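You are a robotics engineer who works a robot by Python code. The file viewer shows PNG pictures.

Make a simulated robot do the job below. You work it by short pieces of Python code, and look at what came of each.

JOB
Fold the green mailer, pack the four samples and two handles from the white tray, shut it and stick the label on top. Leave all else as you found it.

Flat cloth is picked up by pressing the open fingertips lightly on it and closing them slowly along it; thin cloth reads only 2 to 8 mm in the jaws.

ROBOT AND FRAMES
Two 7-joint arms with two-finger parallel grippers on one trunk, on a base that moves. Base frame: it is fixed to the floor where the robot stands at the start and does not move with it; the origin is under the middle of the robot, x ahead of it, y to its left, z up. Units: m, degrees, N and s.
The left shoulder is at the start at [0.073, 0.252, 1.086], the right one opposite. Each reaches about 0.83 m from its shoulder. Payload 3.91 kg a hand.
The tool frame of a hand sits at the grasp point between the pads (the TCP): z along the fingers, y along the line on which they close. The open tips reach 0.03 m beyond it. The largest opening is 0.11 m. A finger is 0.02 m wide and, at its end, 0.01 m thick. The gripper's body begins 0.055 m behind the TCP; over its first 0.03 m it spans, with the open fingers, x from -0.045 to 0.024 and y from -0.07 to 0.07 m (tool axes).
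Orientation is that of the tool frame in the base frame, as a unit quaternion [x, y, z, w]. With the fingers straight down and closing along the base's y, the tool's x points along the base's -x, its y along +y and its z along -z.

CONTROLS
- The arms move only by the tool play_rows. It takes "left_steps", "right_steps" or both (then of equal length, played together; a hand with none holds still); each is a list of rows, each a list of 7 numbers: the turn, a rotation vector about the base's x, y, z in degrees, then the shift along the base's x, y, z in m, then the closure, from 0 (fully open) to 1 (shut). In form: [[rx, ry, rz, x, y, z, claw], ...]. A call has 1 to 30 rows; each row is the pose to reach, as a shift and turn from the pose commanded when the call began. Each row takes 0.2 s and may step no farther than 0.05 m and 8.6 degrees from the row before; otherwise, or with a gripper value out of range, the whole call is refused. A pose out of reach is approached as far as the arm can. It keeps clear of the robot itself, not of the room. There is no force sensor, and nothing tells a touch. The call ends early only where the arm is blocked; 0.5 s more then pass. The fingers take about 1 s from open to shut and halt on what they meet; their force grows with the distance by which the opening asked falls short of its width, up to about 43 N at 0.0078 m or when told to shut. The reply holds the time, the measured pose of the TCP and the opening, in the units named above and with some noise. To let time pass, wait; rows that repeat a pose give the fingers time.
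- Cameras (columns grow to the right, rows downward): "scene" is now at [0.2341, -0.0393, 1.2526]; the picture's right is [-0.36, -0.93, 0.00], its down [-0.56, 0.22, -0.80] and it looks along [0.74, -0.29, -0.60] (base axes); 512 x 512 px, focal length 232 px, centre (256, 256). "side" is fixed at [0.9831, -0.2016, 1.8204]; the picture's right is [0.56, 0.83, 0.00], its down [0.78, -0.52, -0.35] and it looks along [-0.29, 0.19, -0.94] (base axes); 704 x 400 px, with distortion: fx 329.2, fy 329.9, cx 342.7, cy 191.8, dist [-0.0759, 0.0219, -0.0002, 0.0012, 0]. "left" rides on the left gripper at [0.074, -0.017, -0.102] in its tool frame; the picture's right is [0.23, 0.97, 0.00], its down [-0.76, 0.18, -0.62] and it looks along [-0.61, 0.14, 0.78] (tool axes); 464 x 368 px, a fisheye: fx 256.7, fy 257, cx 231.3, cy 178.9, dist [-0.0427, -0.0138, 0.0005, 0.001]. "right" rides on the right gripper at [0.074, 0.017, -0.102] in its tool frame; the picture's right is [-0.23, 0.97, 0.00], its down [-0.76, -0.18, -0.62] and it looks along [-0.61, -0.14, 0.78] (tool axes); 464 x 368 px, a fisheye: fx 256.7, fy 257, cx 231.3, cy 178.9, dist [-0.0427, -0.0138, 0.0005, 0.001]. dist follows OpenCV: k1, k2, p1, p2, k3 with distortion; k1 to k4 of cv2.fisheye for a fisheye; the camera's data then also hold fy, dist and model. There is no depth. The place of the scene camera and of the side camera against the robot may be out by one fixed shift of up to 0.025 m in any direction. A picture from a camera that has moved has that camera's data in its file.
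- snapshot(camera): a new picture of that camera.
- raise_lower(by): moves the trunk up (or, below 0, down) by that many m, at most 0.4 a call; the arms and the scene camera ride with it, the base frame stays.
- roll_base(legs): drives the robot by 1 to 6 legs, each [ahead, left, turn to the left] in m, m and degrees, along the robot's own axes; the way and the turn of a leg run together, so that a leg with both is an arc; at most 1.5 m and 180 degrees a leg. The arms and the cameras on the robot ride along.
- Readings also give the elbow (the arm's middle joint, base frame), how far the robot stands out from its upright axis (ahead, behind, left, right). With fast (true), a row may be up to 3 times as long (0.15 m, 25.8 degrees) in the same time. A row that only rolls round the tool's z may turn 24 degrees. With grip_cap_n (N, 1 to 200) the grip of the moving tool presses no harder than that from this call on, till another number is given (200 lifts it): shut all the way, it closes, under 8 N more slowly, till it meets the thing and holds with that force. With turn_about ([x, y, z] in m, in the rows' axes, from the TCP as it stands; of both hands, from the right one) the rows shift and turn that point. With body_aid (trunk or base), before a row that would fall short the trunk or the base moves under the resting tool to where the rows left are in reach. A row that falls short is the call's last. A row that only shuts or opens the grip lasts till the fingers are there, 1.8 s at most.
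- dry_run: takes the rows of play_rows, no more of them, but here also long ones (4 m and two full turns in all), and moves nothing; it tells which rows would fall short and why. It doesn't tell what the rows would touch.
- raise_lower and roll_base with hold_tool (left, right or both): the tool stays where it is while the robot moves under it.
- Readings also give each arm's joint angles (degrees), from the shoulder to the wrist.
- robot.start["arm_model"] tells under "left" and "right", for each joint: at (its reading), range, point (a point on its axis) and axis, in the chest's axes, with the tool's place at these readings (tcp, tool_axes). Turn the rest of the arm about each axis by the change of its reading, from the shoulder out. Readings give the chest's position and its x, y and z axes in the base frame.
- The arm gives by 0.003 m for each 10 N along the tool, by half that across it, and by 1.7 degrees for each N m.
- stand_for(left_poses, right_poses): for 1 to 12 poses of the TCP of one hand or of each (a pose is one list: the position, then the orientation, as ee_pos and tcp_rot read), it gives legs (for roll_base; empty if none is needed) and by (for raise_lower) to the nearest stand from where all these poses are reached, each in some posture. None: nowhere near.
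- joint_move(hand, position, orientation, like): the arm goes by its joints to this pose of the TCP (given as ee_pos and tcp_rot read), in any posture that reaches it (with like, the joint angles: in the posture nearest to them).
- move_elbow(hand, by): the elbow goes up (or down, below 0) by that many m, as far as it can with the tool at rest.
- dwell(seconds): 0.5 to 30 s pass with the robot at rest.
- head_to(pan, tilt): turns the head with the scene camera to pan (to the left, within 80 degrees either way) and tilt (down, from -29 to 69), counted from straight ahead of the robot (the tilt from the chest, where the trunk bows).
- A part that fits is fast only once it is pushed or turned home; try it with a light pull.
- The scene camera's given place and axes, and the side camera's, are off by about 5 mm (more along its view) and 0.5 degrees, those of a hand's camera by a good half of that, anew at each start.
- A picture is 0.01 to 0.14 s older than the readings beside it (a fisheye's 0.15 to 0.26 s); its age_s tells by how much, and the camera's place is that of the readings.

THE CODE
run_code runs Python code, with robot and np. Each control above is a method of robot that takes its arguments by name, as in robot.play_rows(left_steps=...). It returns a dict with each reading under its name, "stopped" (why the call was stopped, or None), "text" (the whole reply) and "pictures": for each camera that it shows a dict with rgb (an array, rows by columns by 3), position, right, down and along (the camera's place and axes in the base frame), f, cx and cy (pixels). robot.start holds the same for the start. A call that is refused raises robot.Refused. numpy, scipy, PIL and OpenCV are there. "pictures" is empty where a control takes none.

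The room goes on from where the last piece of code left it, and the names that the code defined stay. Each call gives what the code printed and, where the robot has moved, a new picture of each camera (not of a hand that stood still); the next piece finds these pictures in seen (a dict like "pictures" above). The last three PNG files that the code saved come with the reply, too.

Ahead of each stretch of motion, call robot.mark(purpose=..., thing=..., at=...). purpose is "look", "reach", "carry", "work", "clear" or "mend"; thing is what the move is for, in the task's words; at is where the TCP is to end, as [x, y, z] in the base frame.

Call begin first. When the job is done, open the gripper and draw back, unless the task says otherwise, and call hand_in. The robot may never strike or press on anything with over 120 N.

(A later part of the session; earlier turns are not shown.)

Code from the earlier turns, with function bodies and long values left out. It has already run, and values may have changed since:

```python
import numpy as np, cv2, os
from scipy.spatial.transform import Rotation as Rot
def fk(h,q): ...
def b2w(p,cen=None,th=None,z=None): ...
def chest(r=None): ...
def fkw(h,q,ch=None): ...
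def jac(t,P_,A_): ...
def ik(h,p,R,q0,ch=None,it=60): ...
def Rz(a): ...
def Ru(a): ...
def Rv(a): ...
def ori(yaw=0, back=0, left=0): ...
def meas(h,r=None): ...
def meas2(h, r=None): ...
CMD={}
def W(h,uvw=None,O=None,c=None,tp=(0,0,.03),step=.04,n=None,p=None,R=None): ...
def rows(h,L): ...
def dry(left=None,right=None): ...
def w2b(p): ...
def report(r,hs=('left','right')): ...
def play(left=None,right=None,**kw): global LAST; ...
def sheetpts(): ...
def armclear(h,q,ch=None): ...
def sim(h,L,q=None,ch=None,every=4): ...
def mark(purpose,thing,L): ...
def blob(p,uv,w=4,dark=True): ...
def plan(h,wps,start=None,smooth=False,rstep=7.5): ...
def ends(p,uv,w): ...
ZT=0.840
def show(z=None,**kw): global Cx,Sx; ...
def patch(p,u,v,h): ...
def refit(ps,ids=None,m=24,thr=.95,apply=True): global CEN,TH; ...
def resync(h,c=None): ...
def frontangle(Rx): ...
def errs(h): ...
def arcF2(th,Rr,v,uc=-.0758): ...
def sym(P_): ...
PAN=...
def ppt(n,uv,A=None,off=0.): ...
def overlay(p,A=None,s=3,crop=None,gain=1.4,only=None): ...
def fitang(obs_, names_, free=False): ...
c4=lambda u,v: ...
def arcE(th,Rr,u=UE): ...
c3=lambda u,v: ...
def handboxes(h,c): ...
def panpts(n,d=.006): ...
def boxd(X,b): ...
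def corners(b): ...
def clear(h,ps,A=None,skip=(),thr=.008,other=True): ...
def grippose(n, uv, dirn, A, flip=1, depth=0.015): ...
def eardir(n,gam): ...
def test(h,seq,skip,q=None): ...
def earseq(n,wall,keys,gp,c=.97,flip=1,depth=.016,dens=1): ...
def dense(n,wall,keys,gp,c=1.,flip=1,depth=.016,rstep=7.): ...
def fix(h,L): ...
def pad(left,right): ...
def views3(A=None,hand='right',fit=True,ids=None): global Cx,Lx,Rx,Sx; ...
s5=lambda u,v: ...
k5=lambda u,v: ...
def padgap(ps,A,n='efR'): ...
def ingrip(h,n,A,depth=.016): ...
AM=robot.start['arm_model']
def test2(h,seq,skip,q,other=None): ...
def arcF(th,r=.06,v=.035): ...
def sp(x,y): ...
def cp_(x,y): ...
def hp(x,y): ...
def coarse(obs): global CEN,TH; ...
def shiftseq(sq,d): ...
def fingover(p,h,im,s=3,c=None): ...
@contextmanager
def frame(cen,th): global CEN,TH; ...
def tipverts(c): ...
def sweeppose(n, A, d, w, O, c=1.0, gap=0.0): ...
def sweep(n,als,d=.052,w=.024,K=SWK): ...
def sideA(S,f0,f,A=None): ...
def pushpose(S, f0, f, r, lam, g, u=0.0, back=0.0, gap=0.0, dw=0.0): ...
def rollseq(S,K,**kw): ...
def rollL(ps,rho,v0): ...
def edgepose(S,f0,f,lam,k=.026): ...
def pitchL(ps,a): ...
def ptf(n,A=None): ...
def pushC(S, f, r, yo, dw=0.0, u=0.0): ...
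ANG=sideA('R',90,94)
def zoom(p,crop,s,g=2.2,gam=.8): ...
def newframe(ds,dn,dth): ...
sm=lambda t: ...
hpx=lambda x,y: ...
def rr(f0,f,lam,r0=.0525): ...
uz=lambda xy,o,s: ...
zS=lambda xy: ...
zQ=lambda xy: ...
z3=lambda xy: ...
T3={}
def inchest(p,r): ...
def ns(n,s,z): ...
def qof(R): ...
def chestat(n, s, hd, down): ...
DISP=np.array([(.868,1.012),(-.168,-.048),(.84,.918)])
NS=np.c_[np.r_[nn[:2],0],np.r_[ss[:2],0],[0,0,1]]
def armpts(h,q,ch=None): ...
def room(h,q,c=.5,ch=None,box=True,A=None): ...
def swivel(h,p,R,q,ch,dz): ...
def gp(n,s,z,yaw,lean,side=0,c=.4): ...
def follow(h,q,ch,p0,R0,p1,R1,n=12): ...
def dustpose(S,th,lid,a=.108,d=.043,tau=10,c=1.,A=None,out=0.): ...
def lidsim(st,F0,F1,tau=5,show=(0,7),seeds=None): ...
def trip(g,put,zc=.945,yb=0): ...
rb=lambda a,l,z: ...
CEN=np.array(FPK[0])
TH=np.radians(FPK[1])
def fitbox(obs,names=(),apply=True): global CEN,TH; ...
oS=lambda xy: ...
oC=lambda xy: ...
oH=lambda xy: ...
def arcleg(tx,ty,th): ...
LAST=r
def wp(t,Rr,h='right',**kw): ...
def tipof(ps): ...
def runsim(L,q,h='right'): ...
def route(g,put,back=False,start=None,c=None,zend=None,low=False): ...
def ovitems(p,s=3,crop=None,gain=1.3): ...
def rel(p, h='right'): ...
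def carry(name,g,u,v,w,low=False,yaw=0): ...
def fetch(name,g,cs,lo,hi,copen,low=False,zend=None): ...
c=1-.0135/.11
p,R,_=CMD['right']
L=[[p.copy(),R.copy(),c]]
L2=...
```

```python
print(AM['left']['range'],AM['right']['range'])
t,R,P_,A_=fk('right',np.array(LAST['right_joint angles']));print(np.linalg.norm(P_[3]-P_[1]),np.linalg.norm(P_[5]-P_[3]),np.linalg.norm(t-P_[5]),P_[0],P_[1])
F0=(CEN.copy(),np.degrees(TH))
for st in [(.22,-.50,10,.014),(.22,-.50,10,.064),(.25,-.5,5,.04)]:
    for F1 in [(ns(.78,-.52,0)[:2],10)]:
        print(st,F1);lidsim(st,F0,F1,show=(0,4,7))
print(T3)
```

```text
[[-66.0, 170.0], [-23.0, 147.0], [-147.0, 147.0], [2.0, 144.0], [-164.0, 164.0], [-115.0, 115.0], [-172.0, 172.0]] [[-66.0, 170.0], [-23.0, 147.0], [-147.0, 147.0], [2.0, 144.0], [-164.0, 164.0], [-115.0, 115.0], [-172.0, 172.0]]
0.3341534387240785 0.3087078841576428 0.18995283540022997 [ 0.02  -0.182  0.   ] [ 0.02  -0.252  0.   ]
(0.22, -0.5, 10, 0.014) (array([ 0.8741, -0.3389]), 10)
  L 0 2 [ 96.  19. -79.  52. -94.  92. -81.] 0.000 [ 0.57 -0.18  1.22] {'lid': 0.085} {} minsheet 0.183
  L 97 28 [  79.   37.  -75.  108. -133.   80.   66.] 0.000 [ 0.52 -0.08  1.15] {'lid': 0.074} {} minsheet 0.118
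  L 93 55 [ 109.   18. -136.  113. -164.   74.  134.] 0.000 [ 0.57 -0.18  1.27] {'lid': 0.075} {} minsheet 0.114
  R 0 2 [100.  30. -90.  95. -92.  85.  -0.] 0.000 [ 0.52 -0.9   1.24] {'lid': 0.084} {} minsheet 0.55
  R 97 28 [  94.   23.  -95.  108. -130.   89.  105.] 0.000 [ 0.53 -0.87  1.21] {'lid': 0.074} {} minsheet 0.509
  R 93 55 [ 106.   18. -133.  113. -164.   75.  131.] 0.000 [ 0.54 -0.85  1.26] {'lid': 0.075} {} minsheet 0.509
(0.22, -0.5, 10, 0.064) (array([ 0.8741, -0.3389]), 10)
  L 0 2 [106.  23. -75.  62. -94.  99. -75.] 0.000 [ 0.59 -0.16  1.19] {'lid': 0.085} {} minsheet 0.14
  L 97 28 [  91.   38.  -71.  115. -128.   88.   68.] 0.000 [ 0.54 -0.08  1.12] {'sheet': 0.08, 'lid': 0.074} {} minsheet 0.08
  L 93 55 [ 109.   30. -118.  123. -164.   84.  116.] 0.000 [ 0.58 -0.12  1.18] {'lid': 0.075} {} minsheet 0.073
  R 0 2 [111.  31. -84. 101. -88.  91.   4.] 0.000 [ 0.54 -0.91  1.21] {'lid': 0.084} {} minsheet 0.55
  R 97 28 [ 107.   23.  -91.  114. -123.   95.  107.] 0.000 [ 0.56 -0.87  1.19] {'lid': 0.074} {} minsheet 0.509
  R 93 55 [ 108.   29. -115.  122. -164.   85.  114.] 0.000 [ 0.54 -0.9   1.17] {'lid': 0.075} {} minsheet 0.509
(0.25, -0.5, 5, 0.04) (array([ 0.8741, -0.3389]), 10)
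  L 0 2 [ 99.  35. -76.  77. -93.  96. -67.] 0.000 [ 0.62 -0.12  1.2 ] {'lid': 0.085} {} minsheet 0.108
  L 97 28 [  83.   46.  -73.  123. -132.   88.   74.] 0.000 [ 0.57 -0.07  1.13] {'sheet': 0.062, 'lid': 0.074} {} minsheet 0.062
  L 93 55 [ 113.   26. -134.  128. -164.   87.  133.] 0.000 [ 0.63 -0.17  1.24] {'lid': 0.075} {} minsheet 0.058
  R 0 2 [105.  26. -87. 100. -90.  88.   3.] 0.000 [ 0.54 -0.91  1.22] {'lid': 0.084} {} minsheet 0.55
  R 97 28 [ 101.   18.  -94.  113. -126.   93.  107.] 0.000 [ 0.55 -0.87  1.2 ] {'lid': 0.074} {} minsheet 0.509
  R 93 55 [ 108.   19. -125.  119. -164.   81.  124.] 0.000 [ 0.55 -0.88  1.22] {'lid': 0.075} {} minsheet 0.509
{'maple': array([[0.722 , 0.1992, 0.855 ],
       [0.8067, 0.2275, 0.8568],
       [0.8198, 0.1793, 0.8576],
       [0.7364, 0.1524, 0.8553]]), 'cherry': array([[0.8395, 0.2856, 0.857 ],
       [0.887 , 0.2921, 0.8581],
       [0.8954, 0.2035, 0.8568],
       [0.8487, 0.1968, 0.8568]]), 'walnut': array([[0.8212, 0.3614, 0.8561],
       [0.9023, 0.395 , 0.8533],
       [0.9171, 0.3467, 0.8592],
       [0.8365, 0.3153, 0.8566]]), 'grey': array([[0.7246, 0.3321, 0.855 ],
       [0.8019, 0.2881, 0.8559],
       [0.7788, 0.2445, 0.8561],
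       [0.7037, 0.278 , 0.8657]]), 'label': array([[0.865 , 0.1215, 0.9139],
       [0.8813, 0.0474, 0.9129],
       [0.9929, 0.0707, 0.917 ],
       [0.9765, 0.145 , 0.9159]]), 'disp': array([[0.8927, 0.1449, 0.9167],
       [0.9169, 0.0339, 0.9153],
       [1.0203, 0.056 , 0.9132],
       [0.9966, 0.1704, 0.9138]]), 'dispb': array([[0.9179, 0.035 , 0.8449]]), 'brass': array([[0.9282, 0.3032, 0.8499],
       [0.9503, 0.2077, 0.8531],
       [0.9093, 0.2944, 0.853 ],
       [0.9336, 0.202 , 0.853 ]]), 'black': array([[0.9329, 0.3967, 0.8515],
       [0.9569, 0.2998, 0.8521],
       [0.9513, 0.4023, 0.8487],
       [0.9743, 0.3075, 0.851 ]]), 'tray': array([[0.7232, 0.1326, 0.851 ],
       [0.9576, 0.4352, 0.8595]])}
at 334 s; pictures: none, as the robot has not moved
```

```python
def selfm(h,p,R,q,ch,every=6,A=None,c=1.,quiet=False):
    q,e=ik(h,p,R,q,ch,it=200);rg=np.array(AM[h]['range']);out=[]
    if e>.002: print('unreach',e);return []
    for sg in(1,-1):
        qq=q.copy();prev=None;L=[]
        for i in range(150):
            t,Rc,P_,A_=fkw(h,qq,ch);nv=np.linalg.svd(jac(t,P_,A_))[2][-1]
            if prev is None: nv=nv*sg
            elif nv@prev<0: nv=-nv
            prev=nv;q2=qq+3*nv
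            if (q2<rg[:,0]-.01).any() or (q2>rg[:,1]+.01).any(): break
            qq,e=ik(h,p,R,q2,ch);L.append(qq.copy())
        out=L[::-1]+[q] if sg==1 else out+L
    if not quiet:
        for qq in out[::every]+[out[-1]]:
            r=room(h,qq,c,ch,A=A);print('   ',qq.round(0),(fkw(h,qq,ch)[2][3]@NS).round(2),{k:v for k,v in r.items() if v<.1})
    return out
st=(.22,-.5,10,.04);ch=chestat(*st)
with frame(ns(.79,-.52,0)[:2],10):
    for th,lid in((97,28),(93,58)):
        for h,S,q in(('left','L',[109,30,-118,123,-164,84,116.]),('right','R',[108,29,-115,122,-164,85,114.])):
            A,ps=dustpose(S,th,lid,tau=5);print(h,th,lid);selfm(h,ps[0],ps[1],q,ch,A=A,every=8)
```

```text
left 97 28
    [ 141.    8. -147.  103. -102.   35.  106.] [ 0.54 -0.23  1.39] {'torso': 0.093, 'lid': 0.074}
    [ 133.   17. -134.  103. -108.   48.  101.] [ 0.56 -0.18  1.35] {'lid': 0.074}
    [ 122.   25. -120.  103. -114.   60.   95.] [ 0.56 -0.15  1.3 ] {'lid': 0.074}
    [ 111.   29. -105.  103. -120.   71.   89.] [ 0.57 -0.13  1.24] {'lid': 0.074}
    [  98.   30.  -89.  103. -127.   81.   83.] [ 0.56 -0.12  1.19] {'lid': 0.074}
    [  86.   29.  -74.  103. -135.   89.   75.] [ 0.56 -0.13  1.13] {'lid': 0.074}
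    [  75.   24.  -59.  103. -144.   97.   66.] [ 0.54 -0.15  1.08] {'lid': 0.074}
    [  66.   17.  -46.  103. -154.  103.   56.] [ 0.52 -0.18  1.03] {'lid': 0.074}
    [  60.   11.  -37.  103. -163.  107.   47.] [ 0.51 -0.21  1.  ] {'lid': 0.074}
right 97 28
    [ 140.    7. -146.  102. -101.   36.  106.] [ 0.52 -0.79  1.39] {'torso': 0.091, 'lid': 0.074}
    [ 132.   17. -133.  102. -107.   49.  101.] [ 0.53 -0.84  1.35] {'lid': 0.074}
    [ 121.   24. -118.  102. -114.   61.   96.] [ 0.54 -0.87  1.3 ] {'lid': 0.074}
    [ 110.   28. -103.  102. -120.   72.   90.] [ 0.54 -0.89  1.24] {'lid': 0.074}
    [  97.   29.  -88.  102. -128.   82.   83.] [ 0.53 -0.9   1.18] {'lid': 0.074}
    [  85.   27.  -73.  102. -136.   90.   75.] [ 0.52 -0.89  1.13] {'lid': 0.074}
    [  74.   22.  -59.  102. -145.   98.   66.] [ 0.51 -0.87  1.07] {'lid': 0.074}
    [  65.   15.  -46.  102. -156.  104.   55.] [ 0.5  -0.83  1.03] {'lid': 0.074}
    [  60.   10.  -38.  102. -164.  107.   48.] [ 0.49 -0.8   1.  ] {'lid': 0.074}
left 93 58
    [ 122.    9. -147.  116. -161.   74.  148.] [ 0.58 -0.23  1.3 ] {'lid': 0.075}
    [ 117.   16. -140.  116. -164.   77.  139.] [ 0.58 -0.19  1.27] {'lid': 0.075}
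right 93 58
    [ 122.    7. -146.  116. -160.   74.  148.] [ 0.56 -0.79  1.3 ] {'torso': 0.099, 'lid': 0.075}
    [ 115.   16. -136.  116. -164.   78.  135.] [ 0.55 -0.84  1.25] {'lid': 0.075}
at 334 s; pictures: none, as the robot has not moved
```

```python
RG=np.array(AM['left']['range'])
def marg(q): return np.minimum(q-RG[:,0],RG[:,1]-q).min()
for n0,dn in [(.2,.064),(.16,.064),(.2,.114),(.16,.114),(.12,.114),(.16,.164),(.12,.164)]:
    ch=chestat(n0,-.5,10,dn)
    A,ps=dustpose('L',0,2,tau=5);q0,e0=ik('left',ps[0],ps[1],[96,19,-79,52,-94,92,-81.],ch,it=300)
    s='n %.2f dn %.3f start %s e%.3f'%(n0,dn,q0.round(0),e0)
    for nb in(.76,.80):
        with frame(ns(nb,-.52,0)[:2],10):
            A,ps=dustpose('L',93,58,tau=0);M=selfm('left',ps[0],ps[1],[115,20,-130,115,-160,80,130.],ch,quiet=True)
            if M:
                b=max(M,key=marg);s+='\n      box %.2f best %s m%.0f z range %.2f-%.2f'%(nb,b.round(0),marg(b),*sorted([fkw('left',M[0],ch)[2][3][2],fkw('left',M[-1],ch)[2][3][2]]))
    print(s)
```

```text
n 0.20 dn 0.064 start [107.  20. -77.  53. -94.  98. -80.] e0.000
      box 0.76 best [ 128.   16. -139.  123. -156.   74.  137.] m8 z range 1.16-1.32
      box 0.80 best [ 127.   18. -138.  115. -155.   67.  133.] m9 z range 1.15-1.31
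n 0.16 dn 0.064 start [110.   7. -78.  24. -95.  96. -96.] e0.000
      box 0.76 best [ 127.   18. -138.  115. -155.   67.  133.] m9 z range 1.15-1.31
      box 0.80 best [ 125.   18. -136.  107. -154.   62.  128.] m10 z range 1.12-1.30
n 0.20 dn 0.114 start [117.  22. -73.  59. -93. 104. -76.] e0.000
      box 0.76 best [ 139.   22. -132.  130. -150.   77.  131.] m14 z range 1.05-1.32
      box 0.80 best [ 138.   23. -131.  123. -150.   71.  126.] m14 z range 1.04-1.31
n 0.16 dn 0.114 start [120.  13. -75.  38. -95. 102. -88.] e0.000
      box 0.76 best [ 138.   23. -131.  123. -150.   71.  126.] m14 z range 1.04-1.31
      box 0.80 best [ 137.   22. -132.  115. -149.   65.  123.] m15 z range 1.03-1.30
n 0.12 dn 0.114 start [121.   6. -75.  22. -98. 100. -97.] e0.020
      box 0.76 best [ 137.   22. -132.  115. -149.   65.  123.] m15 z range 1.03-1.30
      box 0.80 best [ 135.   22. -131.  106. -147.   59.  118.] m16 z range 1.02-1.29
n 0.16 dn 0.164 start [129.  14. -72.  43. -94. 108. -84.] e0.000
      box 0.76 best [ 153.   23. -131.  128. -142.   71.  126.] m16 z range 0.95-1.31
      box 0.80 best [ 147.   27. -125.  120. -142.   69.  116.] m22 z range 0.95-1.29
n 0.12 dn 0.164 start [132.   4. -73.  18. -99. 105. -99.] e0.013
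      box 0.76 best [ 147.   27. -125.  120. -142.   69.  116.] m22 z range 0.95-1.29
      box 0.80 best [ 145.   26. -124.  112. -142.   64.  111.] m22 z range 0.94-1.28
at 334 s; pictures: none, as the robot has not moved
```

```python
def best(h,p,R,ch,seeds,A=None,c=1.,box=True,n=3):
    allq=[]
    for q in seeds:
        q,e=ik(h,p,R,q,ch,it=300)
        if e<.002: allq+=selfm(h,p,R,q,ch,quiet=True)[::3]
    if not allq: print('    none');return []
    sc=[]
    for q in allq:
        r=room(h,q,c,ch,box=box,A=A);X,rr,_,_=armpts(h,q,ch);on=(X@NS[:,0]+rr>.434);r['bench']=round(float((X[on,2]-rr[on]).min()-ZT),3) if on.any() else 1
        sc.append((min(marg(q)/400,min(r.values())),q,r))
    sc.sort(key=lambda x:-x[0])
    s,q,r=sc[0];print('    %.3f'%s,q.round(0),(fkw(h,q,ch)[2][3]@NS).round(2),{k:v for k,v in r.items() if v<.1},'ok z',sorted({round(float(fkw(h,x[1],ch)[2][3][2]),2) for x in sc if x[0]>.012})[::max(1,len(sc)//6)])
    return sc
def hz(yaw,pitch,cam):
    # near-horizontal hand, world yaw; cam=+1: camera on the left side
    z=Rz(yaw)@[np.cos(np.radians(pitch)),0,-np.sin(np.radians(pitch))];x=Rz(yaw)@[0,cam,0];return np.c_[x,np.cross(z,x),z]
st=(.20,-.5,10,.114);ch=chestat(*st)
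AC=dict(ANG,lid=91,tuck=90,dustL=90,dustR=90)
sd=[[110,30,-100,100,-120,50,j] for j in(-120,0,120)]
with frame(ns(.77,-.52,0)[:2],10):
  for cam in(1,-1):
    for psi in(0,15,30):
        R=hz(12.5+psi,10,cam);print('cam',cam,'psi',psi,'pick');best('left',ns(.886,-.107,.914)-R@[0,0,.03],R,ch,sd,A=AC,c=.85)
        R=hz(10+psi,22,cam);best('left',b2w((-.042,0,.09))-R@[0,0,.03],R,ch,sd,A=AC)
```

```text
cam 1 psi 0 pick
    -0.016 [  39.   33.   -3.   98. -164.   31.  108.] [ 0.37 -0.07  0.87] {'sheet': 0.021, 'disp': -0.016, 'bench': -0.004} ok z []
    0.037 [ 134.   -2. -131.  117. -149.   89. -131.] [ 0.59 -0.3   1.23] {'torso': 0.066} ok z [1.16, 1.19, 1.21, 1.23, 1.25, 1.27, 1.28]
cam 1 psi 15 pick
    none
    0.037 [ 132.   -8. -127.  108. -135.   97. -129.] [ 0.58 -0.34  1.22] {'torso': 0.053} ok z [1.13, 1.15, 1.17, 1.2, 1.22, 1.23, 1.25]
cam 1 psi 30 pick
    none
    0.023 [ 129.  -14. -125.   96. -124.  104. -128.] [ 0.58 -0.37  1.2 ] {'torso': 0.045} ok z [1.18, 1.21]
cam -1 psi 0 pick
    -0.016 [  39.   33.   -3.   98. -164.   30.  -71.] [ 0.37 -0.07  0.88] {'sheet': 0.02, 'disp': -0.016, 'bench': -0.003} ok z []
    0.037 [ 134.   -2. -131.  117. -149.   89.   49.] [ 0.59 -0.3   1.23] {'torso': 0.067} ok z [1.16, 1.23, 1.28]
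cam -1 psi 15 pick
    none
    0.038 [ 131.   -8. -127.  108. -136.   98.   50.] [ 0.58 -0.33  1.21] {'torso': 0.054} ok z [1.13, 1.2, 1.25]
cam -1 psi 30 pick
    none
    0.024 [ 128.  -14. -124.   96. -124.  105.   52.] [ 0.58 -0.37  1.2 ] {'torso': 0.045} ok z [1.18, 1.22]
at 334 s; pictures: none, as the robot has not moved
```

```python
print(DISP)
DISP0=DISP.copy();DISP=np.array([[.903,1.012],[-.167,-.048],[.84,.917]])
sd=[[110,20,-100,90,j5,-40,j] for j in(-120,0,120) for j5 in(-60,20)]
with frame(ns(.77,-.52,0)[:2],10):
  for cam in(1,-1):
    for psi in(-10,0,15,30):
        R=hz(12.5+psi,10,cam);print('cam',cam,'psi',psi,'pick');best('left',ns(.886,-.107,.914)-R@[0,0,.03],R,ch,sd,A=AC,c=.85)
        R=hz(10+psi,22,cam);best('left',b2w((-.042,0,.09))-R@[0,0,.03],R,ch,sd,A=AC)
```

```text
[[ 0.868  1.012]
 [-0.168 -0.048]
 [ 0.84   0.918]]
cam 1 psi -10 pick
    0.015 [  69.  -16.   63.   94.   30.  -73. -165.] [ 0.5  -0.32  0.91] {'sheet': 0.025, 'disp': 0.015, 'torso': 0.077, 'bench': 0.016} ok z [0.91]
    0.056 [ 123.   13. -122.  121.   14.  -87.   31.] [ 0.6  -0.22  1.17] {} ok z [0.91]
cam 1 psi 0 pick
    0.011 [ 40.  40.  -9.  98.  10. -29. -58.] [ 0.37 -0.05  0.9 ] {'sheet': 0.011, 'disp': 0.016, 'bench': 0.014} ok z []
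    0.053 [ 126.    4. -124.  117.   25.  -94.   39.] [ 0.6  -0.27  1.19] {'torso': 0.084} ok z [0.91]
cam 1 psi 15 pick
    0.014 [ 48.  45. -28. 100. -18. -48. -22.] [ 0.4  -0.03  0.92] {'sheet': 0.035, 'disp': 0.014, 'bench': 0.025} ok z [0.91]
    0.038 [ 131.   -8. -127.  108.   44.  -98.   51.] [ 0.58 -0.33  1.21] {'torso': 0.054} ok z [1.13]
cam 1 psi 30 pick
    0.012 [ 126.   41. -141.   97.    7.  -78.   43.] [ 0.54 -0.06  1.17] {'sheet': 0.073, 'disp': 0.012, 'bench': 0.062} ok z []
    0.024 [ 128.  -14. -124.   96.   56. -104.   52.] [ 0.58 -0.37  1.2 ] {'torso': 0.045} ok z [1.18]
cam -1 psi -10 pick
    0.015 [ 72. -17.  66.  94.  28. -74.  12.] [ 0.51 -0.33  0.92] {'sheet': 0.025, 'disp': 0.015, 'torso': 0.078, 'bench': 0.025} ok z [0.92]
    0.056 [ 123.   12. -122.  121.   14.  -87. -149.] [ 0.6  -0.22  1.17] {} ok z [0.92, 1.24]
cam -1 psi 0 pick
    0.012 [ 40.  39.  -9.  98.  11. -29. 120.] [ 0.37 -0.05  0.89] {'sheet': 0.012, 'disp': 0.016, 'bench': 0.012} ok z []
    0.053 [ 126.    4. -124.  117.   25.  -94. -140.] [ 0.6  -0.27  1.19] {'torso': 0.083} ok z [0.92, 1.25]
cam -1 psi 15 pick
    0.014 [ 125.   51. -140.  100.  -11.  -63. -138.] [ 0.5  -0.01  1.16] {'sheet': 0.035, 'disp': 0.014, 'bench': 0.062} ok z [0.92]
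    0.038 [ 131.   -8. -126.  108.   44.  -98. -130.] [ 0.58 -0.33  1.21] {'torso': 0.054} ok z [1.13]
cam -1 psi 30 pick
    0.012 [ 125.   41. -140.   97.    6.  -78. -137.] [ 0.54 -0.06  1.16] {'sheet': 0.072, 'disp': 0.012, 'bench': 0.062} ok z []
    0.024 [ 128.  -13. -124.   96.   55. -105. -128.] [ 0.58 -0.36  1.19] {'torso': 0.046} ok z [1.18]
at 334 s; pictures: none, as the robot has not moved
```

```python
def rollsim(n1,s1,h1,dn,pR,RR,qR,qL,N=10):
    bx,by,bh=LAST['robot x, y, heading'];T=ns(n1,s1,0);leg=arcleg(T[0],T[1],h1);print('leg',np.round(leg,3))
    for i in range(N+1):
        k=i/N;a=np.radians(leg[2])*k;d=Rz(bh+np.degrees(a)/2)[:2,:2]@np.array(leg[:2])*k*np.sinc(a/2/np.pi)
        X=np.array([bx+d[0],by+d[1],0])@NS;hd=bh+np.degrees(a);ch=chestat(X[0],X[1],hd,dn)
        qR,e=ik('right',pR,RR,qR,ch);rr=room('right',qR,.87,ch);rl=room('left',qL,.7,ch)
        hr=np.radians(hd-12.5)
        print(X[:2].round(3),'%.0f'%hd,'lim %.3f'%(.414-(.05*np.cos(hr)+.167*abs(np.sin(hr)))),qR.round(0),'%.3f'%e,(fkw('right',qR,ch)[2][3]@NS).round(2),{k:v for k,v in rr.items() if v<.1},'L',(fkw('left',qL,ch)[0]@NS).round(2),{k:v for k,v in rl.items() if v<.15})
    return leg,qR,ch
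qL=np.array(LAST['left_joint angles']);qR=np.array(LAST['right_joint angles'])
leg,q1,ch1=rollsim(.20,-.54,10,.063,CMD['right'][0],CMD['right'][1],qR,qL)
print(chest(),chestat(.2965,.043,39.2,.063))
```

```text
leg [ -0.219  -0.556 -29.2  ]
[0.297 0.043] 39 lim 0.294 [ 113.  133.  -95.  117.  -93.   90. -142.] 0.000 [ 0.38 -0.49  1.17] {'lid': 0.034} L [0.36 0.44 1.01] {'sheet': 0.143, 'torso': 0.117}
[ 0.3   -0.017] 36 lim 0.301 [ 114.  126.  -96.  127.  -94.   90. -129.] 0.000 [ 0.4  -0.56  1.17] {'lid': 0.034} L [0.39 0.38 1.01] {'sheet': 0.118, 'torso': 0.117}
[ 0.301 -0.076] 33 lim 0.308 [ 114.  115.  -98.  133.  -94.   90. -114.] 0.000 [ 0.43 -0.63  1.18] {'lid': 0.034} L [0.41 0.32 1.01] {'sheet': 0.105, 'torso': 0.117}
[ 0.299 -0.136] 30 lim 0.315 [ 115.  101. -100.  137.  -93.   89. -100.] 0.000 [ 0.48 -0.69  1.18] {'lid': 0.034} L [0.43 0.25 1.01] {'sheet': 0.095, 'torso': 0.117}
[ 0.294 -0.196] 28 lim 0.322 [ 115.   85. -101.  136.  -93.   87.  -87.] 0.000 [ 0.54 -0.73  1.2 ] {'lid': 0.026} L [0.44 0.18 1.01] {'sheet': 0.088, 'torso': 0.117}
[ 0.286 -0.255] 25 lim 0.330 [ 115.   68. -101.  132.  -92.   85.  -77.] 0.000 [ 0.59 -0.75  1.2 ] {'lid': 0.015} L [0.45 0.12 1.01] {'sheet': 0.083, 'torso': 0.117}
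[ 0.274 -0.313] 22 lim 0.338 [ 114.   52. -100.  125.  -90.   83.  -72.] 0.000 [ 0.62 -0.76  1.21] {'lid': 0.01} L [0.46 0.05 1.01] {'sheet': 0.083, 'torso': 0.117}
[ 0.26  -0.371] 19 lim 0.346 [113.  37. -99. 115. -89.  83. -70.] 0.000 [ 0.63 -0.76  1.21] {'lid': 0.008} L [ 0.46 -0.02  1.01] {'sheet': 0.089, 'torso': 0.117}
[ 0.243 -0.429] 16 lim 0.354 [112.  23. -98. 102. -88.  83. -71.] 0.000 [ 0.62 -0.76  1.21] {'lid': 0.009} L [ 0.46 -0.09  1.01] {'sheet': 0.114, 'torso': 0.117}
[ 0.223 -0.485] 13 lim 0.363 [111.   9. -97.  87. -87.  84. -76.] 0.000 [ 0.59 -0.75  1.21] {'lid': 0.013} L [ 0.46 -0.16  1.01] {'torso': 0.117}
[ 0.2  -0.54] 10 lim 0.357 [110.  -7. -96.  66. -86.  85. -83.] 0.000 [ 0.56 -0.74  1.2 ] {'torso': 0.075, 'lid': 0.022} L [ 0.45 -0.22  1.01] {'torso': 0.117}
(array([0.3031, 0.1252, 1.2009]), array([[ 0.7274, -0.6302,  0.2714],
       [ 0.5905,  0.7764,  0.2202],
       [-0.3495,  0.0001,  0.9369]])) (array([0.2937, 0.1172, 1.2001]), array([[ 0.7356, -0.632 ,  0.2439],
       [ 0.5999,  0.7749,  0.1989],
       [-0.3147,  0.    ,  0.9492]]))
at 334 s; pictures: none, as the robot has not moved
```

```python
A,ps=dustpose('R',0,ANG['lid'],tau=5);print(w2b(tipof(ps)))
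Rb=Rz(np.degrees(TH));OR0=Rb.T@ps[1];print(OR0.round(3))
cO=1-.03/.11
L=plan('right',[W('right',(-.02,-.06,.16),ori(-35),c=.82),W('right',(-.012,-.155,.225),OR0,c=cO)],smooth=2)
q=qR.copy()
for x in L:
    q,e=ik('right',x[0],x[1],q);print(w2b(tipof(x)).round(3),q.round(0),'%.3f'%e,{k:v for k,v in room('right',q,x[2]).items() if v<.1},clear('right',x,thr=.02))
leg,q1,ch1=rollsim(.20,-.54,10,.063,L[-1][0],L[-1][1],q,qL)
dry(right=L)
```

```text
[ 0.0742 -0.1545  0.1819]
[[-0.004  0.999  0.046]
 [ 0.996  0.     0.087]
 [ 0.087  0.047 -0.995]]
[-0.008 -0.02   0.124] [ 114.  136.  -92.  118.  -92.   91. -138.] 0.000 {'lid': 0.041} {}
[-0.011 -0.03   0.133] [ 114.  137.  -91.  117.  -91.   92. -133.] 0.000 {'lid': 0.049} {}
[-0.014 -0.04   0.142] [ 113.  138.  -89.  117.  -91.   94. -128.] 0.000 {'lid': 0.057} {}
[-0.017 -0.05   0.151] [ 113.  139.  -87.  116.  -90.   95. -122.] 0.000 {'lid': 0.065} {}
[-0.019 -0.061  0.16 ] [ 113.  140.  -86.  115.  -89.   96. -117.] 0.000 {'lid': 0.072} {}
[-0.019 -0.072  0.168] [ 112.  141.  -84.  113.  -88.   97. -113.] 0.000 {'lid': 0.078} {}
[-0.018 -0.084  0.176] [ 112.  142.  -83.  111.  -87.   98. -109.] 0.000 {'lid': 0.084} {}
[-0.017 -0.095  0.184] [ 112.  142.  -81.  109.  -86.   98. -105.] 0.000 {'lid': 0.091} {'body/tuck': 18}
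[-0.016 -0.107  0.192] [ 112.  142.  -80.  106.  -85.   99. -100.] 0.000 {} {'rail/tuck': 19, 'body/tuck': 18}
[-0.015 -0.119  0.201] [111. 143. -79. 104. -85. 100. -96.] 0.000 {} {}
[-0.014 -0.131  0.209] [111. 143. -77. 101. -84. 100. -92.] 0.000 {} {}
[-0.013 -0.143  0.217] [110. 143. -76.  99. -83. 101. -87.] 0.000 {} {}
[-0.012 -0.155  0.225] [109. 143. -75.  96. -83. 101. -83.] 0.000 {} {}
leg [ -0.219  -0.556 -29.2  ]
[0.297 0.043] 39 lim 0.294 [108. 142. -75.  97. -83. 102. -81.] 0.000 [ 0.33 -0.48  1.2 ] {} L [0.36 0.44 1.01] {'sheet': 0.143, 'torso': 0.117}
[ 0.3   -0.017] 36 lim 0.301 [109. 141. -74. 111. -81. 101. -69.] 0.000 [ 0.31 -0.54  1.2 ] {} L [0.39 0.38 1.01] {'sheet': 0.118, 'torso': 0.117}
[ 0.301 -0.076] 33 lim 0.308 [109. 137. -73. 123. -78. 100. -56.] 0.000 [ 0.3  -0.61  1.2 ] {} L [0.41 0.32 1.01] {'sheet': 0.105, 'torso': 0.117}
[ 0.299 -0.136] 30 lim 0.315 [108. 130. -71. 132. -75.  98. -42.] 0.000 [ 0.31 -0.68  1.21] {} L [0.43 0.25 1.01] {'sheet': 0.095, 'torso': 0.117}
[ 0.294 -0.196] 28 lim 0.322 [105. 119. -67. 139. -74.  96. -26.] 0.000 [ 0.34 -0.76  1.21] {} L [0.44 0.18 1.01] {'sheet': 0.088, 'torso': 0.117}
[ 0.286 -0.255] 25 lim 0.330 [103. 102. -63. 142. -74.  96. -10.] 0.000 [ 0.4  -0.83  1.21] {} L [0.45 0.12 1.01] {'sheet': 0.083, 'torso': 0.117}
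[ 0.274 -0.313] 22 lim 0.338 [101.  83. -61. 142. -76.  99.   5.] 0.000 [ 0.47 -0.87  1.2 ] {} L [0.46 0.05 1.01] {'sheet': 0.083, 'torso': 0.117}
[ 0.26  -0.371] 19 lim 0.346 [102.  64. -62. 137. -80. 103.  16.] 0.000 [ 0.52 -0.88  1.19] {} L [ 0.46 -0.02  1.01] {'sheet': 0.089, 'torso': 0.117}
[ 0.243 -0.429] 16 lim 0.354 [103.  47. -66. 130. -84. 104.  22.] 0.000 [ 0.55 -0.89  1.18] {} L [ 0.46 -0.09  1.01] {'sheet': 0.114, 'torso': 0.117}
[ 0.223 -0.485] 13 lim 0.363 [105.  33. -69. 120. -88. 104.  23.] 0.000 [ 0.56 -0.89  1.19] {} L [ 0.46 -0.16  1.01] {'torso': 0.117}
[ 0.2  -0.54] 10 lim 0.357 [106.  19. -72. 107. -91. 103.  20.] 0.000 [ 0.55 -0.89  1.19] {} L [ 0.45 -0.22  1.01] {'torso': 0.117}
dry 13 rows: every row is in reach
at 334 s; pictures: scene, side
```

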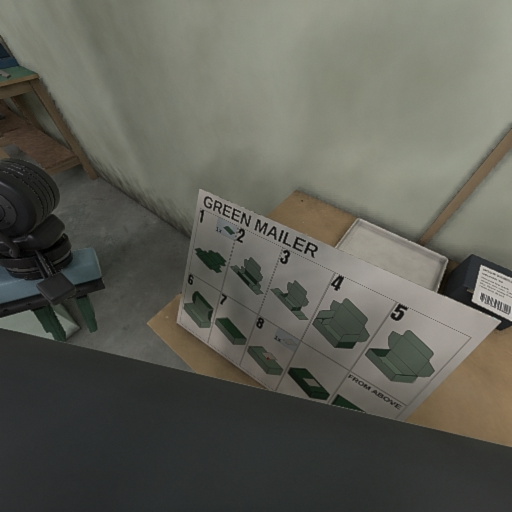

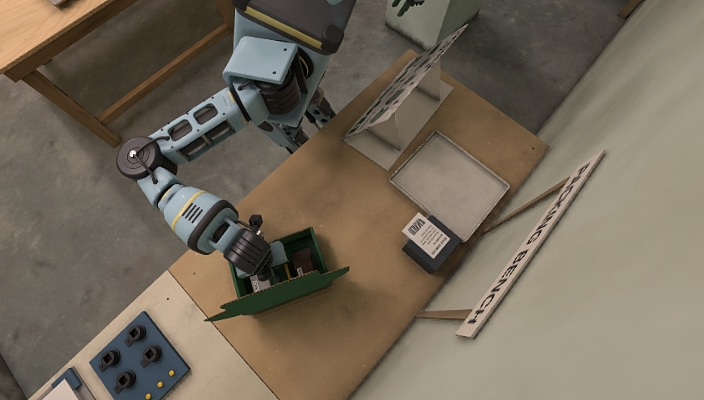

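```python
L=plan('right',[W('right',(-.02,-.06,.17),ori(-35),c=.82),W('right',(.0,-.14,.235),ori(-70),c=.76),W('right',(.066,-.162,.245),OR0,c=cO)],smooth=2)
q=qR.copy()
for x in L:
    q,e=ik('right',x[0],x[1],q);print(w2b(tipof(x)).round(3),q.round(0),'%.3f'%e,{k:v for k,v in room('right',q,x[2]).items() if v<.1},clear('right',x,thr=.03))
leg,q1,ch1=rollsim(.20,-.54,10,.063,L[-1][0],L[-1][1],q,qL)
r=dry(right=L)
```

```text
[-0.008 -0.02   0.126] [ 114.  136.  -92.  118.  -92.   91. -138.] 0.000 {'lid': 0.042} {'cube/lid': 25, 'cube/tuck': 23, 'drum/tuck': 22}
[-0.011 -0.03   0.137] [ 113.  137.  -90.  117.  -91.   93. -133.] 0.000 {'lid': 0.051} {'cube/lid': 27, 'cube/tuck': 25, 'flange/tuck': 29, 'drum/tuck': 28}
[-0.014 -0.04   0.148] [ 113.  138.  -88.  117.  -90.   94. -128.] 0.000 {'lid': 0.061} {'cube/tuck': 27, 'flange/tuck': 29}
[-0.017 -0.05   0.159] [ 113.  139.  -86.  116.  -89.   96. -123.] 0.000 {'lid': 0.07} {'cube/tuck': 29, 'flange/tuck': 29}
[-0.017 -0.062  0.171] [ 112.  140.  -84.  114.  -88.   97. -118.] 0.000 {'lid': 0.079} {'body/tuck': 26}
[-0.016 -0.076  0.183] [ 111.  140.  -81.  112.  -87.   99. -113.] 0.000 {'lid': 0.088} {'rail/tuck': 25, 'body/tuck': 20}
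[-0.012 -0.092  0.196] [ 110.  140.  -79.  109.  -87.  100. -109.] 0.000 {'lid': 0.096} {'rail/tuck': 17, 'body/tuck': 14}
[-0.008 -0.108  0.209] [ 109.  140.  -77.  105.  -86.  102. -105.] 0.000 {} {'rail/tuck': 10, 'body/tuck': 16}
[-0.003 -0.124  0.221] [ 108.  139.  -75.  101.  -86.  103. -101.] 0.000 {} {'rail/tuck': 18, 'body/tuck': 29}
[ 0.007 -0.137  0.231] [107. 138. -74.  97. -86. 104. -97.] 0.000 {} {'rail/tuck': 22}
[ 0.023 -0.147  0.238] [106. 136. -72.  91. -85. 104. -94.] 0.000 {} {}
[ 0.044 -0.155  0.242] [106. 133. -72.  84. -85. 103. -91.] 0.000 {} {}
[ 0.066 -0.162  0.245] [105. 129. -71.  77. -85. 103. -87.] 0.000 {} {}
leg [ -0.219  -0.556 -29.2  ]
[0.297 0.043] 39 lim 0.294 [104. 128. -70.  77. -86. 103. -86.] 0.000 [ 0.41 -0.5   1.22] {} L [0.36 0.44 1.01] {'sheet': 0.143, 'torso': 0.117}
[ 0.3   -0.017] 36 lim 0.301 [106. 128. -71.  94. -83. 103. -73.] 0.000 [ 0.38 -0.56  1.21] {} L [0.39 0.38 1.01] {'sheet': 0.118, 'torso': 0.117}
[ 0.301 -0.076] 33 lim 0.308 [106. 125. -70. 106. -80. 102. -60.] 0.000 [ 0.37 -0.63  1.21] {} L [0.41 0.32 1.01] {'sheet': 0.105, 'torso': 0.117}
[ 0.299 -0.136] 30 lim 0.315 [106. 119. -68. 116. -78. 101. -47.] 0.000 [ 0.38 -0.7   1.21] {} L [0.43 0.25 1.01] {'sheet': 0.095, 'torso': 0.117}
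[ 0.294 -0.196] 28 lim 0.322 [104. 109. -66. 122. -77. 101. -34.] 0.000 [ 0.4  -0.76  1.21] {} L [0.44 0.18 1.01] {'sheet': 0.088, 'torso': 0.117}
[ 0.286 -0.255] 25 lim 0.330 [103.  97. -64. 126. -77. 101. -20.] 0.000 [ 0.43 -0.82  1.21] {} L [0.45 0.12 1.01] {'sheet': 0.083, 'torso': 0.117}
[ 0.274 -0.313] 22 lim 0.338 [103.  81. -62. 126. -79. 103.  -8.] 0.000 [ 0.48 -0.86  1.2 ] {} L [0.46 0.05 1.01] {'sheet': 0.083, 'torso': 0.117}
[ 0.26  -0.371] 19 lim 0.346 [104.  65. -64. 123. -82. 105.   1.] 0.000 [ 0.52 -0.89  1.19] {} L [ 0.46 -0.02  1.01] {'sheet': 0.089, 'torso': 0.117}
[ 0.243 -0.429] 16 lim 0.354 [105.  50. -66. 116. -85. 105.   6.] 0.000 [ 0.54 -0.9   1.19] {} L [ 0.46 -0.09  1.01] {'sheet': 0.114, 'torso': 0.117}
[ 0.223 -0.485] 13 lim 0.363 [107.  36. -69. 107. -88. 105.   7.] 0.000 [ 0.55 -0.91  1.2 ] {} L [ 0.46 -0.16  1.01] {'torso': 0.117}
[ 0.2  -0.54] 10 lim 0.357 [109.  22. -72.  95. -91. 104.   6.] 0.000 [ 0.54 -0.91  1.21] {} L [ 0.45 -0.22  1.01] {'torso': 0.117}
dry 13 rows: every row is in reach
at 334 s; pictures: scene, side
```

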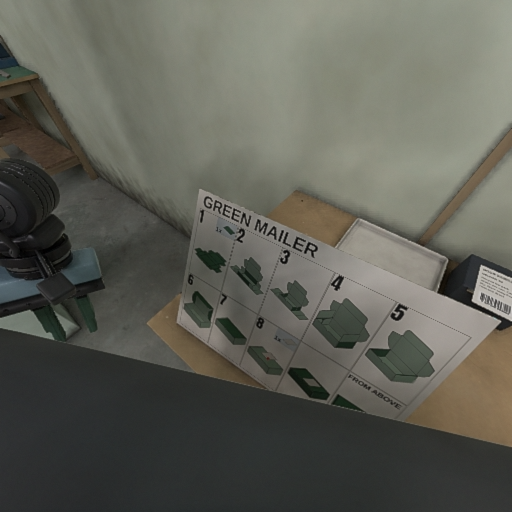

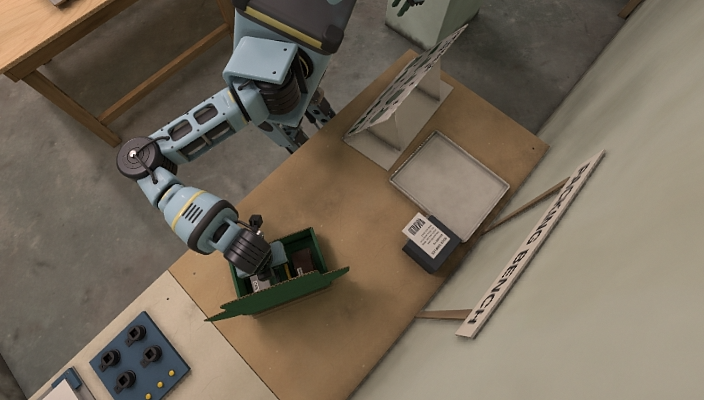

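```python
L=plan('right',[W('right',(-.028,-.06,.175),ori(-35),c=.82),W('right',(-.012,-.145,.24),ori(-70),c=.76),W('right',(.066,-.162,.245),OR0,c=cO)],smooth=2)
print([clear('right',x,thr=.018) for x in L])
mark('reach','right dust flap of the mailer',L)
play(right=L)
r=robot.roll_base(legs=[leg],hold_tool='right');LAST=r
print(r['stopped'],r['robot x, y, heading'],np.array([*r['robot x, y, heading'][:2],0])@NS);report(r)
print(r['trunk travel left (down, up)'])
```

```text
[{}, {}, {}, {}, {}, {}, {}, {}, {}, {}, {}, {}, {}]
t 336.9 stopped None {"right joints allow a turn about the tool's z of": [330.0, -80.0]}
left tip(box) [-0.6997  0.6527  0.1362] err mm [-0.9 -0.8  0.4] deg [0. 0. 0.] grip 0.03 q [ 60  77 -38 141 -77 109 -72] elbow [0.02 0.63 1.13]
right tip(box) [ 0.0625 -0.161   0.2445] err mm [-3.5  0.8 -0.6] deg [ 0.4  0.1 -0.1] grip 0.0298 q [103 130 -71  78 -82 101 -87] elbow [ 0.5  -0.39  1.23]
None [0.3056, -0.4866, 9.3] [ 0.193  -0.5412  0.    ]
t 349.2 stopped None {}
left tip(box) [-0.3264  0.0929  0.1358] err mm [ 375.6 -564.8   -0. ] deg [ -0.2   0.  -29.8] grip 0.03 q [ 60  77 -38 141 -77 109 -72] elbow [0.34 0.1  1.13]
right tip(box) [ 0.0595 -0.1723  0.2433] err mm [ -6.7 -10.3  -1.8] deg [-0.  -0.3 -0.8] grip 0.0298 q [108  22 -68  98 -93 107   8] elbow [ 0.73 -0.77  1.19]
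[-0.45, 0.064]
at 349 s; pictures: scene, right, left, side
```

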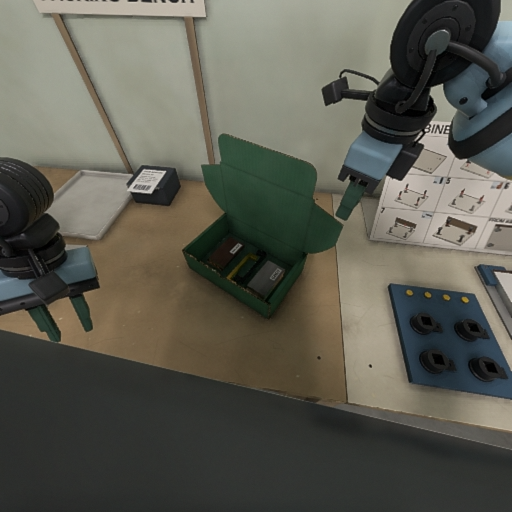

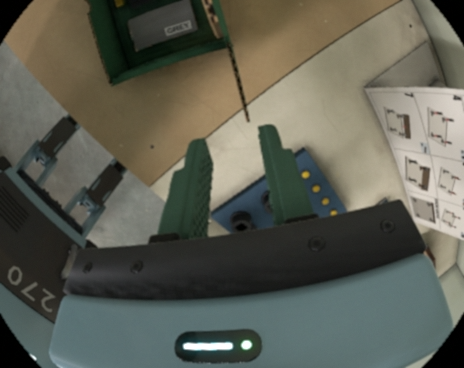

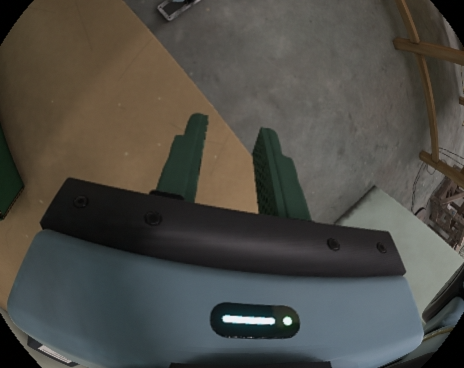

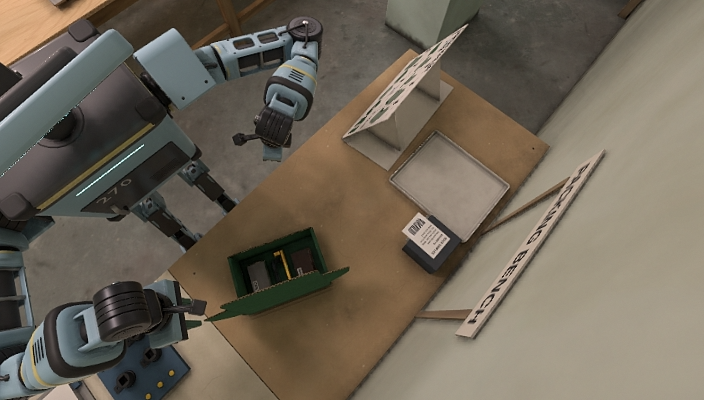

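```python
resync('left');resync('right')
c0,A0=chest();print(c0@NS,np.degrees(np.arcsin(-A0[2,0])))
ch=chestat(.193,-.541,9.3,.114)
qL=np.array(LAST['left_joint angles']);qR=np.array(LAST['right_joint angles'])
print(ik('right',CMD['right'][0],CMD['right'][1],qR,ch),ik('left',CMD['left'][0],CMD['left'][1],qL,ch))
A,ps=dustpose('L',0,ANG['lid'],tau=5,out=.045,c=cO);OL0=Rb.T@ps[1];print(w2b(tipof(ps)),w2b(tipof(CMD['left'])),np.degrees(Rot.from_matrix(ps[1]@CMD['left'][1].T).as_rotvec()))
for dz in(0,-.05):
    p0=CMD['left'][0]+[0,0,dz];q,e=ik('left',p0,CMD['left'][1],qL,ch)
    L=plan('left',[W('left',(-.12,.17,.21),ori(95),c=cO),W('left',p=ps[0],R=ps[1],c=cO)],start=[p0,CMD['left'][1],cO],smooth=2)
    print(dz,q.round(0))
    for x in L:
        q,e=ik('left',x[0],x[1],q,ch);print(w2b(tipof(x)).round(3),q.round(0),'%.3f'%e,{k:v for k,v in room('left',q,x[2],ch).items() if v<.1},clear('left',x,thr=.02))
views3(None,'right',fit=False)
```

```text
[ 0.2221 -0.544   1.1998] 20.554689145830206
(array([116.8757,  20.0949, -63.7872,  95.9909, -89.1747, 112.1272,   9.6477]), np.float64(0.00019764931171584733)) (array([ 71.9951,  76.2656, -33.0783, 141.8873, -64.6758, 115.    , -66.1855]), np.float64(8.750021701025823e-05))
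[0.0722 0.1584 0.2267] [-0.3261  0.0918  0.1359] [  1.2339 -19.3425  22.2603]
0 [ 72.  76. -33. 142. -65. 115. -66.]
[-0.292  0.105  0.148] [ 84.  74. -42. 137. -66. 115. -64.] 0.000 {} {}
[-0.257  0.117  0.16 ] [ 93.  71. -49. 131. -69. 115. -62.] 0.000 {} {}
[-0.223  0.13   0.172] [ 99.  68. -54. 126. -72. 115. -60.] 0.000 {} {}
[-0.189  0.143  0.185] [104.  65. -57. 120. -75. 115. -58.] 0.000 {} {}
[-0.154  0.156  0.197] [107.  61. -59. 115. -80. 115. -57.] 0.000 {} {}
[-0.118  0.165  0.206] [110.  57. -60. 109. -84. 115. -55.] 0.000 {} {}
[-0.081  0.167  0.213] [111.  51. -61. 101. -87. 115. -59.] 0.000 {} {}
[-0.043  0.165  0.217] [112.  46. -62.  92. -89. 114. -63.] 0.000 {} {}
[-0.005  0.163  0.22 ] [114.  40. -63.  83. -92. 113. -68.] 0.000 {} {}
[0.034 0.161 0.223] [116.  33. -64.  72. -94. 112. -73.] 0.000 {} {}
[0.072 0.158 0.227] [118.  26. -65.  59. -97. 110. -80.] 0.000 {} {}
-0.05 [ 62.  78. -35. 143. -76. 109. -71.]
[-0.297  0.103  0.103] [ 67.  73. -34. 138. -75. 113. -67.] 0.000 {} {}
[-0.267  0.114  0.121] [ 76.  70. -38. 134. -75. 115. -64.] 0.000 {} {}
[-0.238  0.125  0.139] [ 85.  68. -45. 129. -76. 115. -61.] 0.000 {} {}
[-0.208  0.136  0.156] [ 93.  66. -50. 125. -77. 115. -60.] 0.000 {} {}
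[-0.179  0.147  0.174] [100.  63. -55. 119. -79. 115. -58.] 0.000 {} {}
[-0.149  0.158  0.191] [106.  60. -58. 114. -81. 115. -57.] 0.000 {} {}
[-0.116  0.165  0.204] [109.  56. -60. 109. -85. 115. -56.] 0.000 {} {}
[-0.081  0.167  0.212] [111.  51. -61. 101. -87. 115. -59.] 0.000 {} {}
[-0.043  0.165  0.217] [112.  45. -62.  92. -89. 114. -63.] 0.000 {} {}
[-0.005  0.163  0.22 ] [114.  40. -63.  83. -92. 113. -68.] 0.000 {} {}
[0.034 0.161 0.223] [116.  33. -64.  72. -94. 112. -73.] 0.000 {} {}
[0.072 0.158 0.227] [118.  26. -65.  59. -97. 110. -80.] 0.000 {} {}
at 349 s; pictures: a.png, b.png, c.png
```

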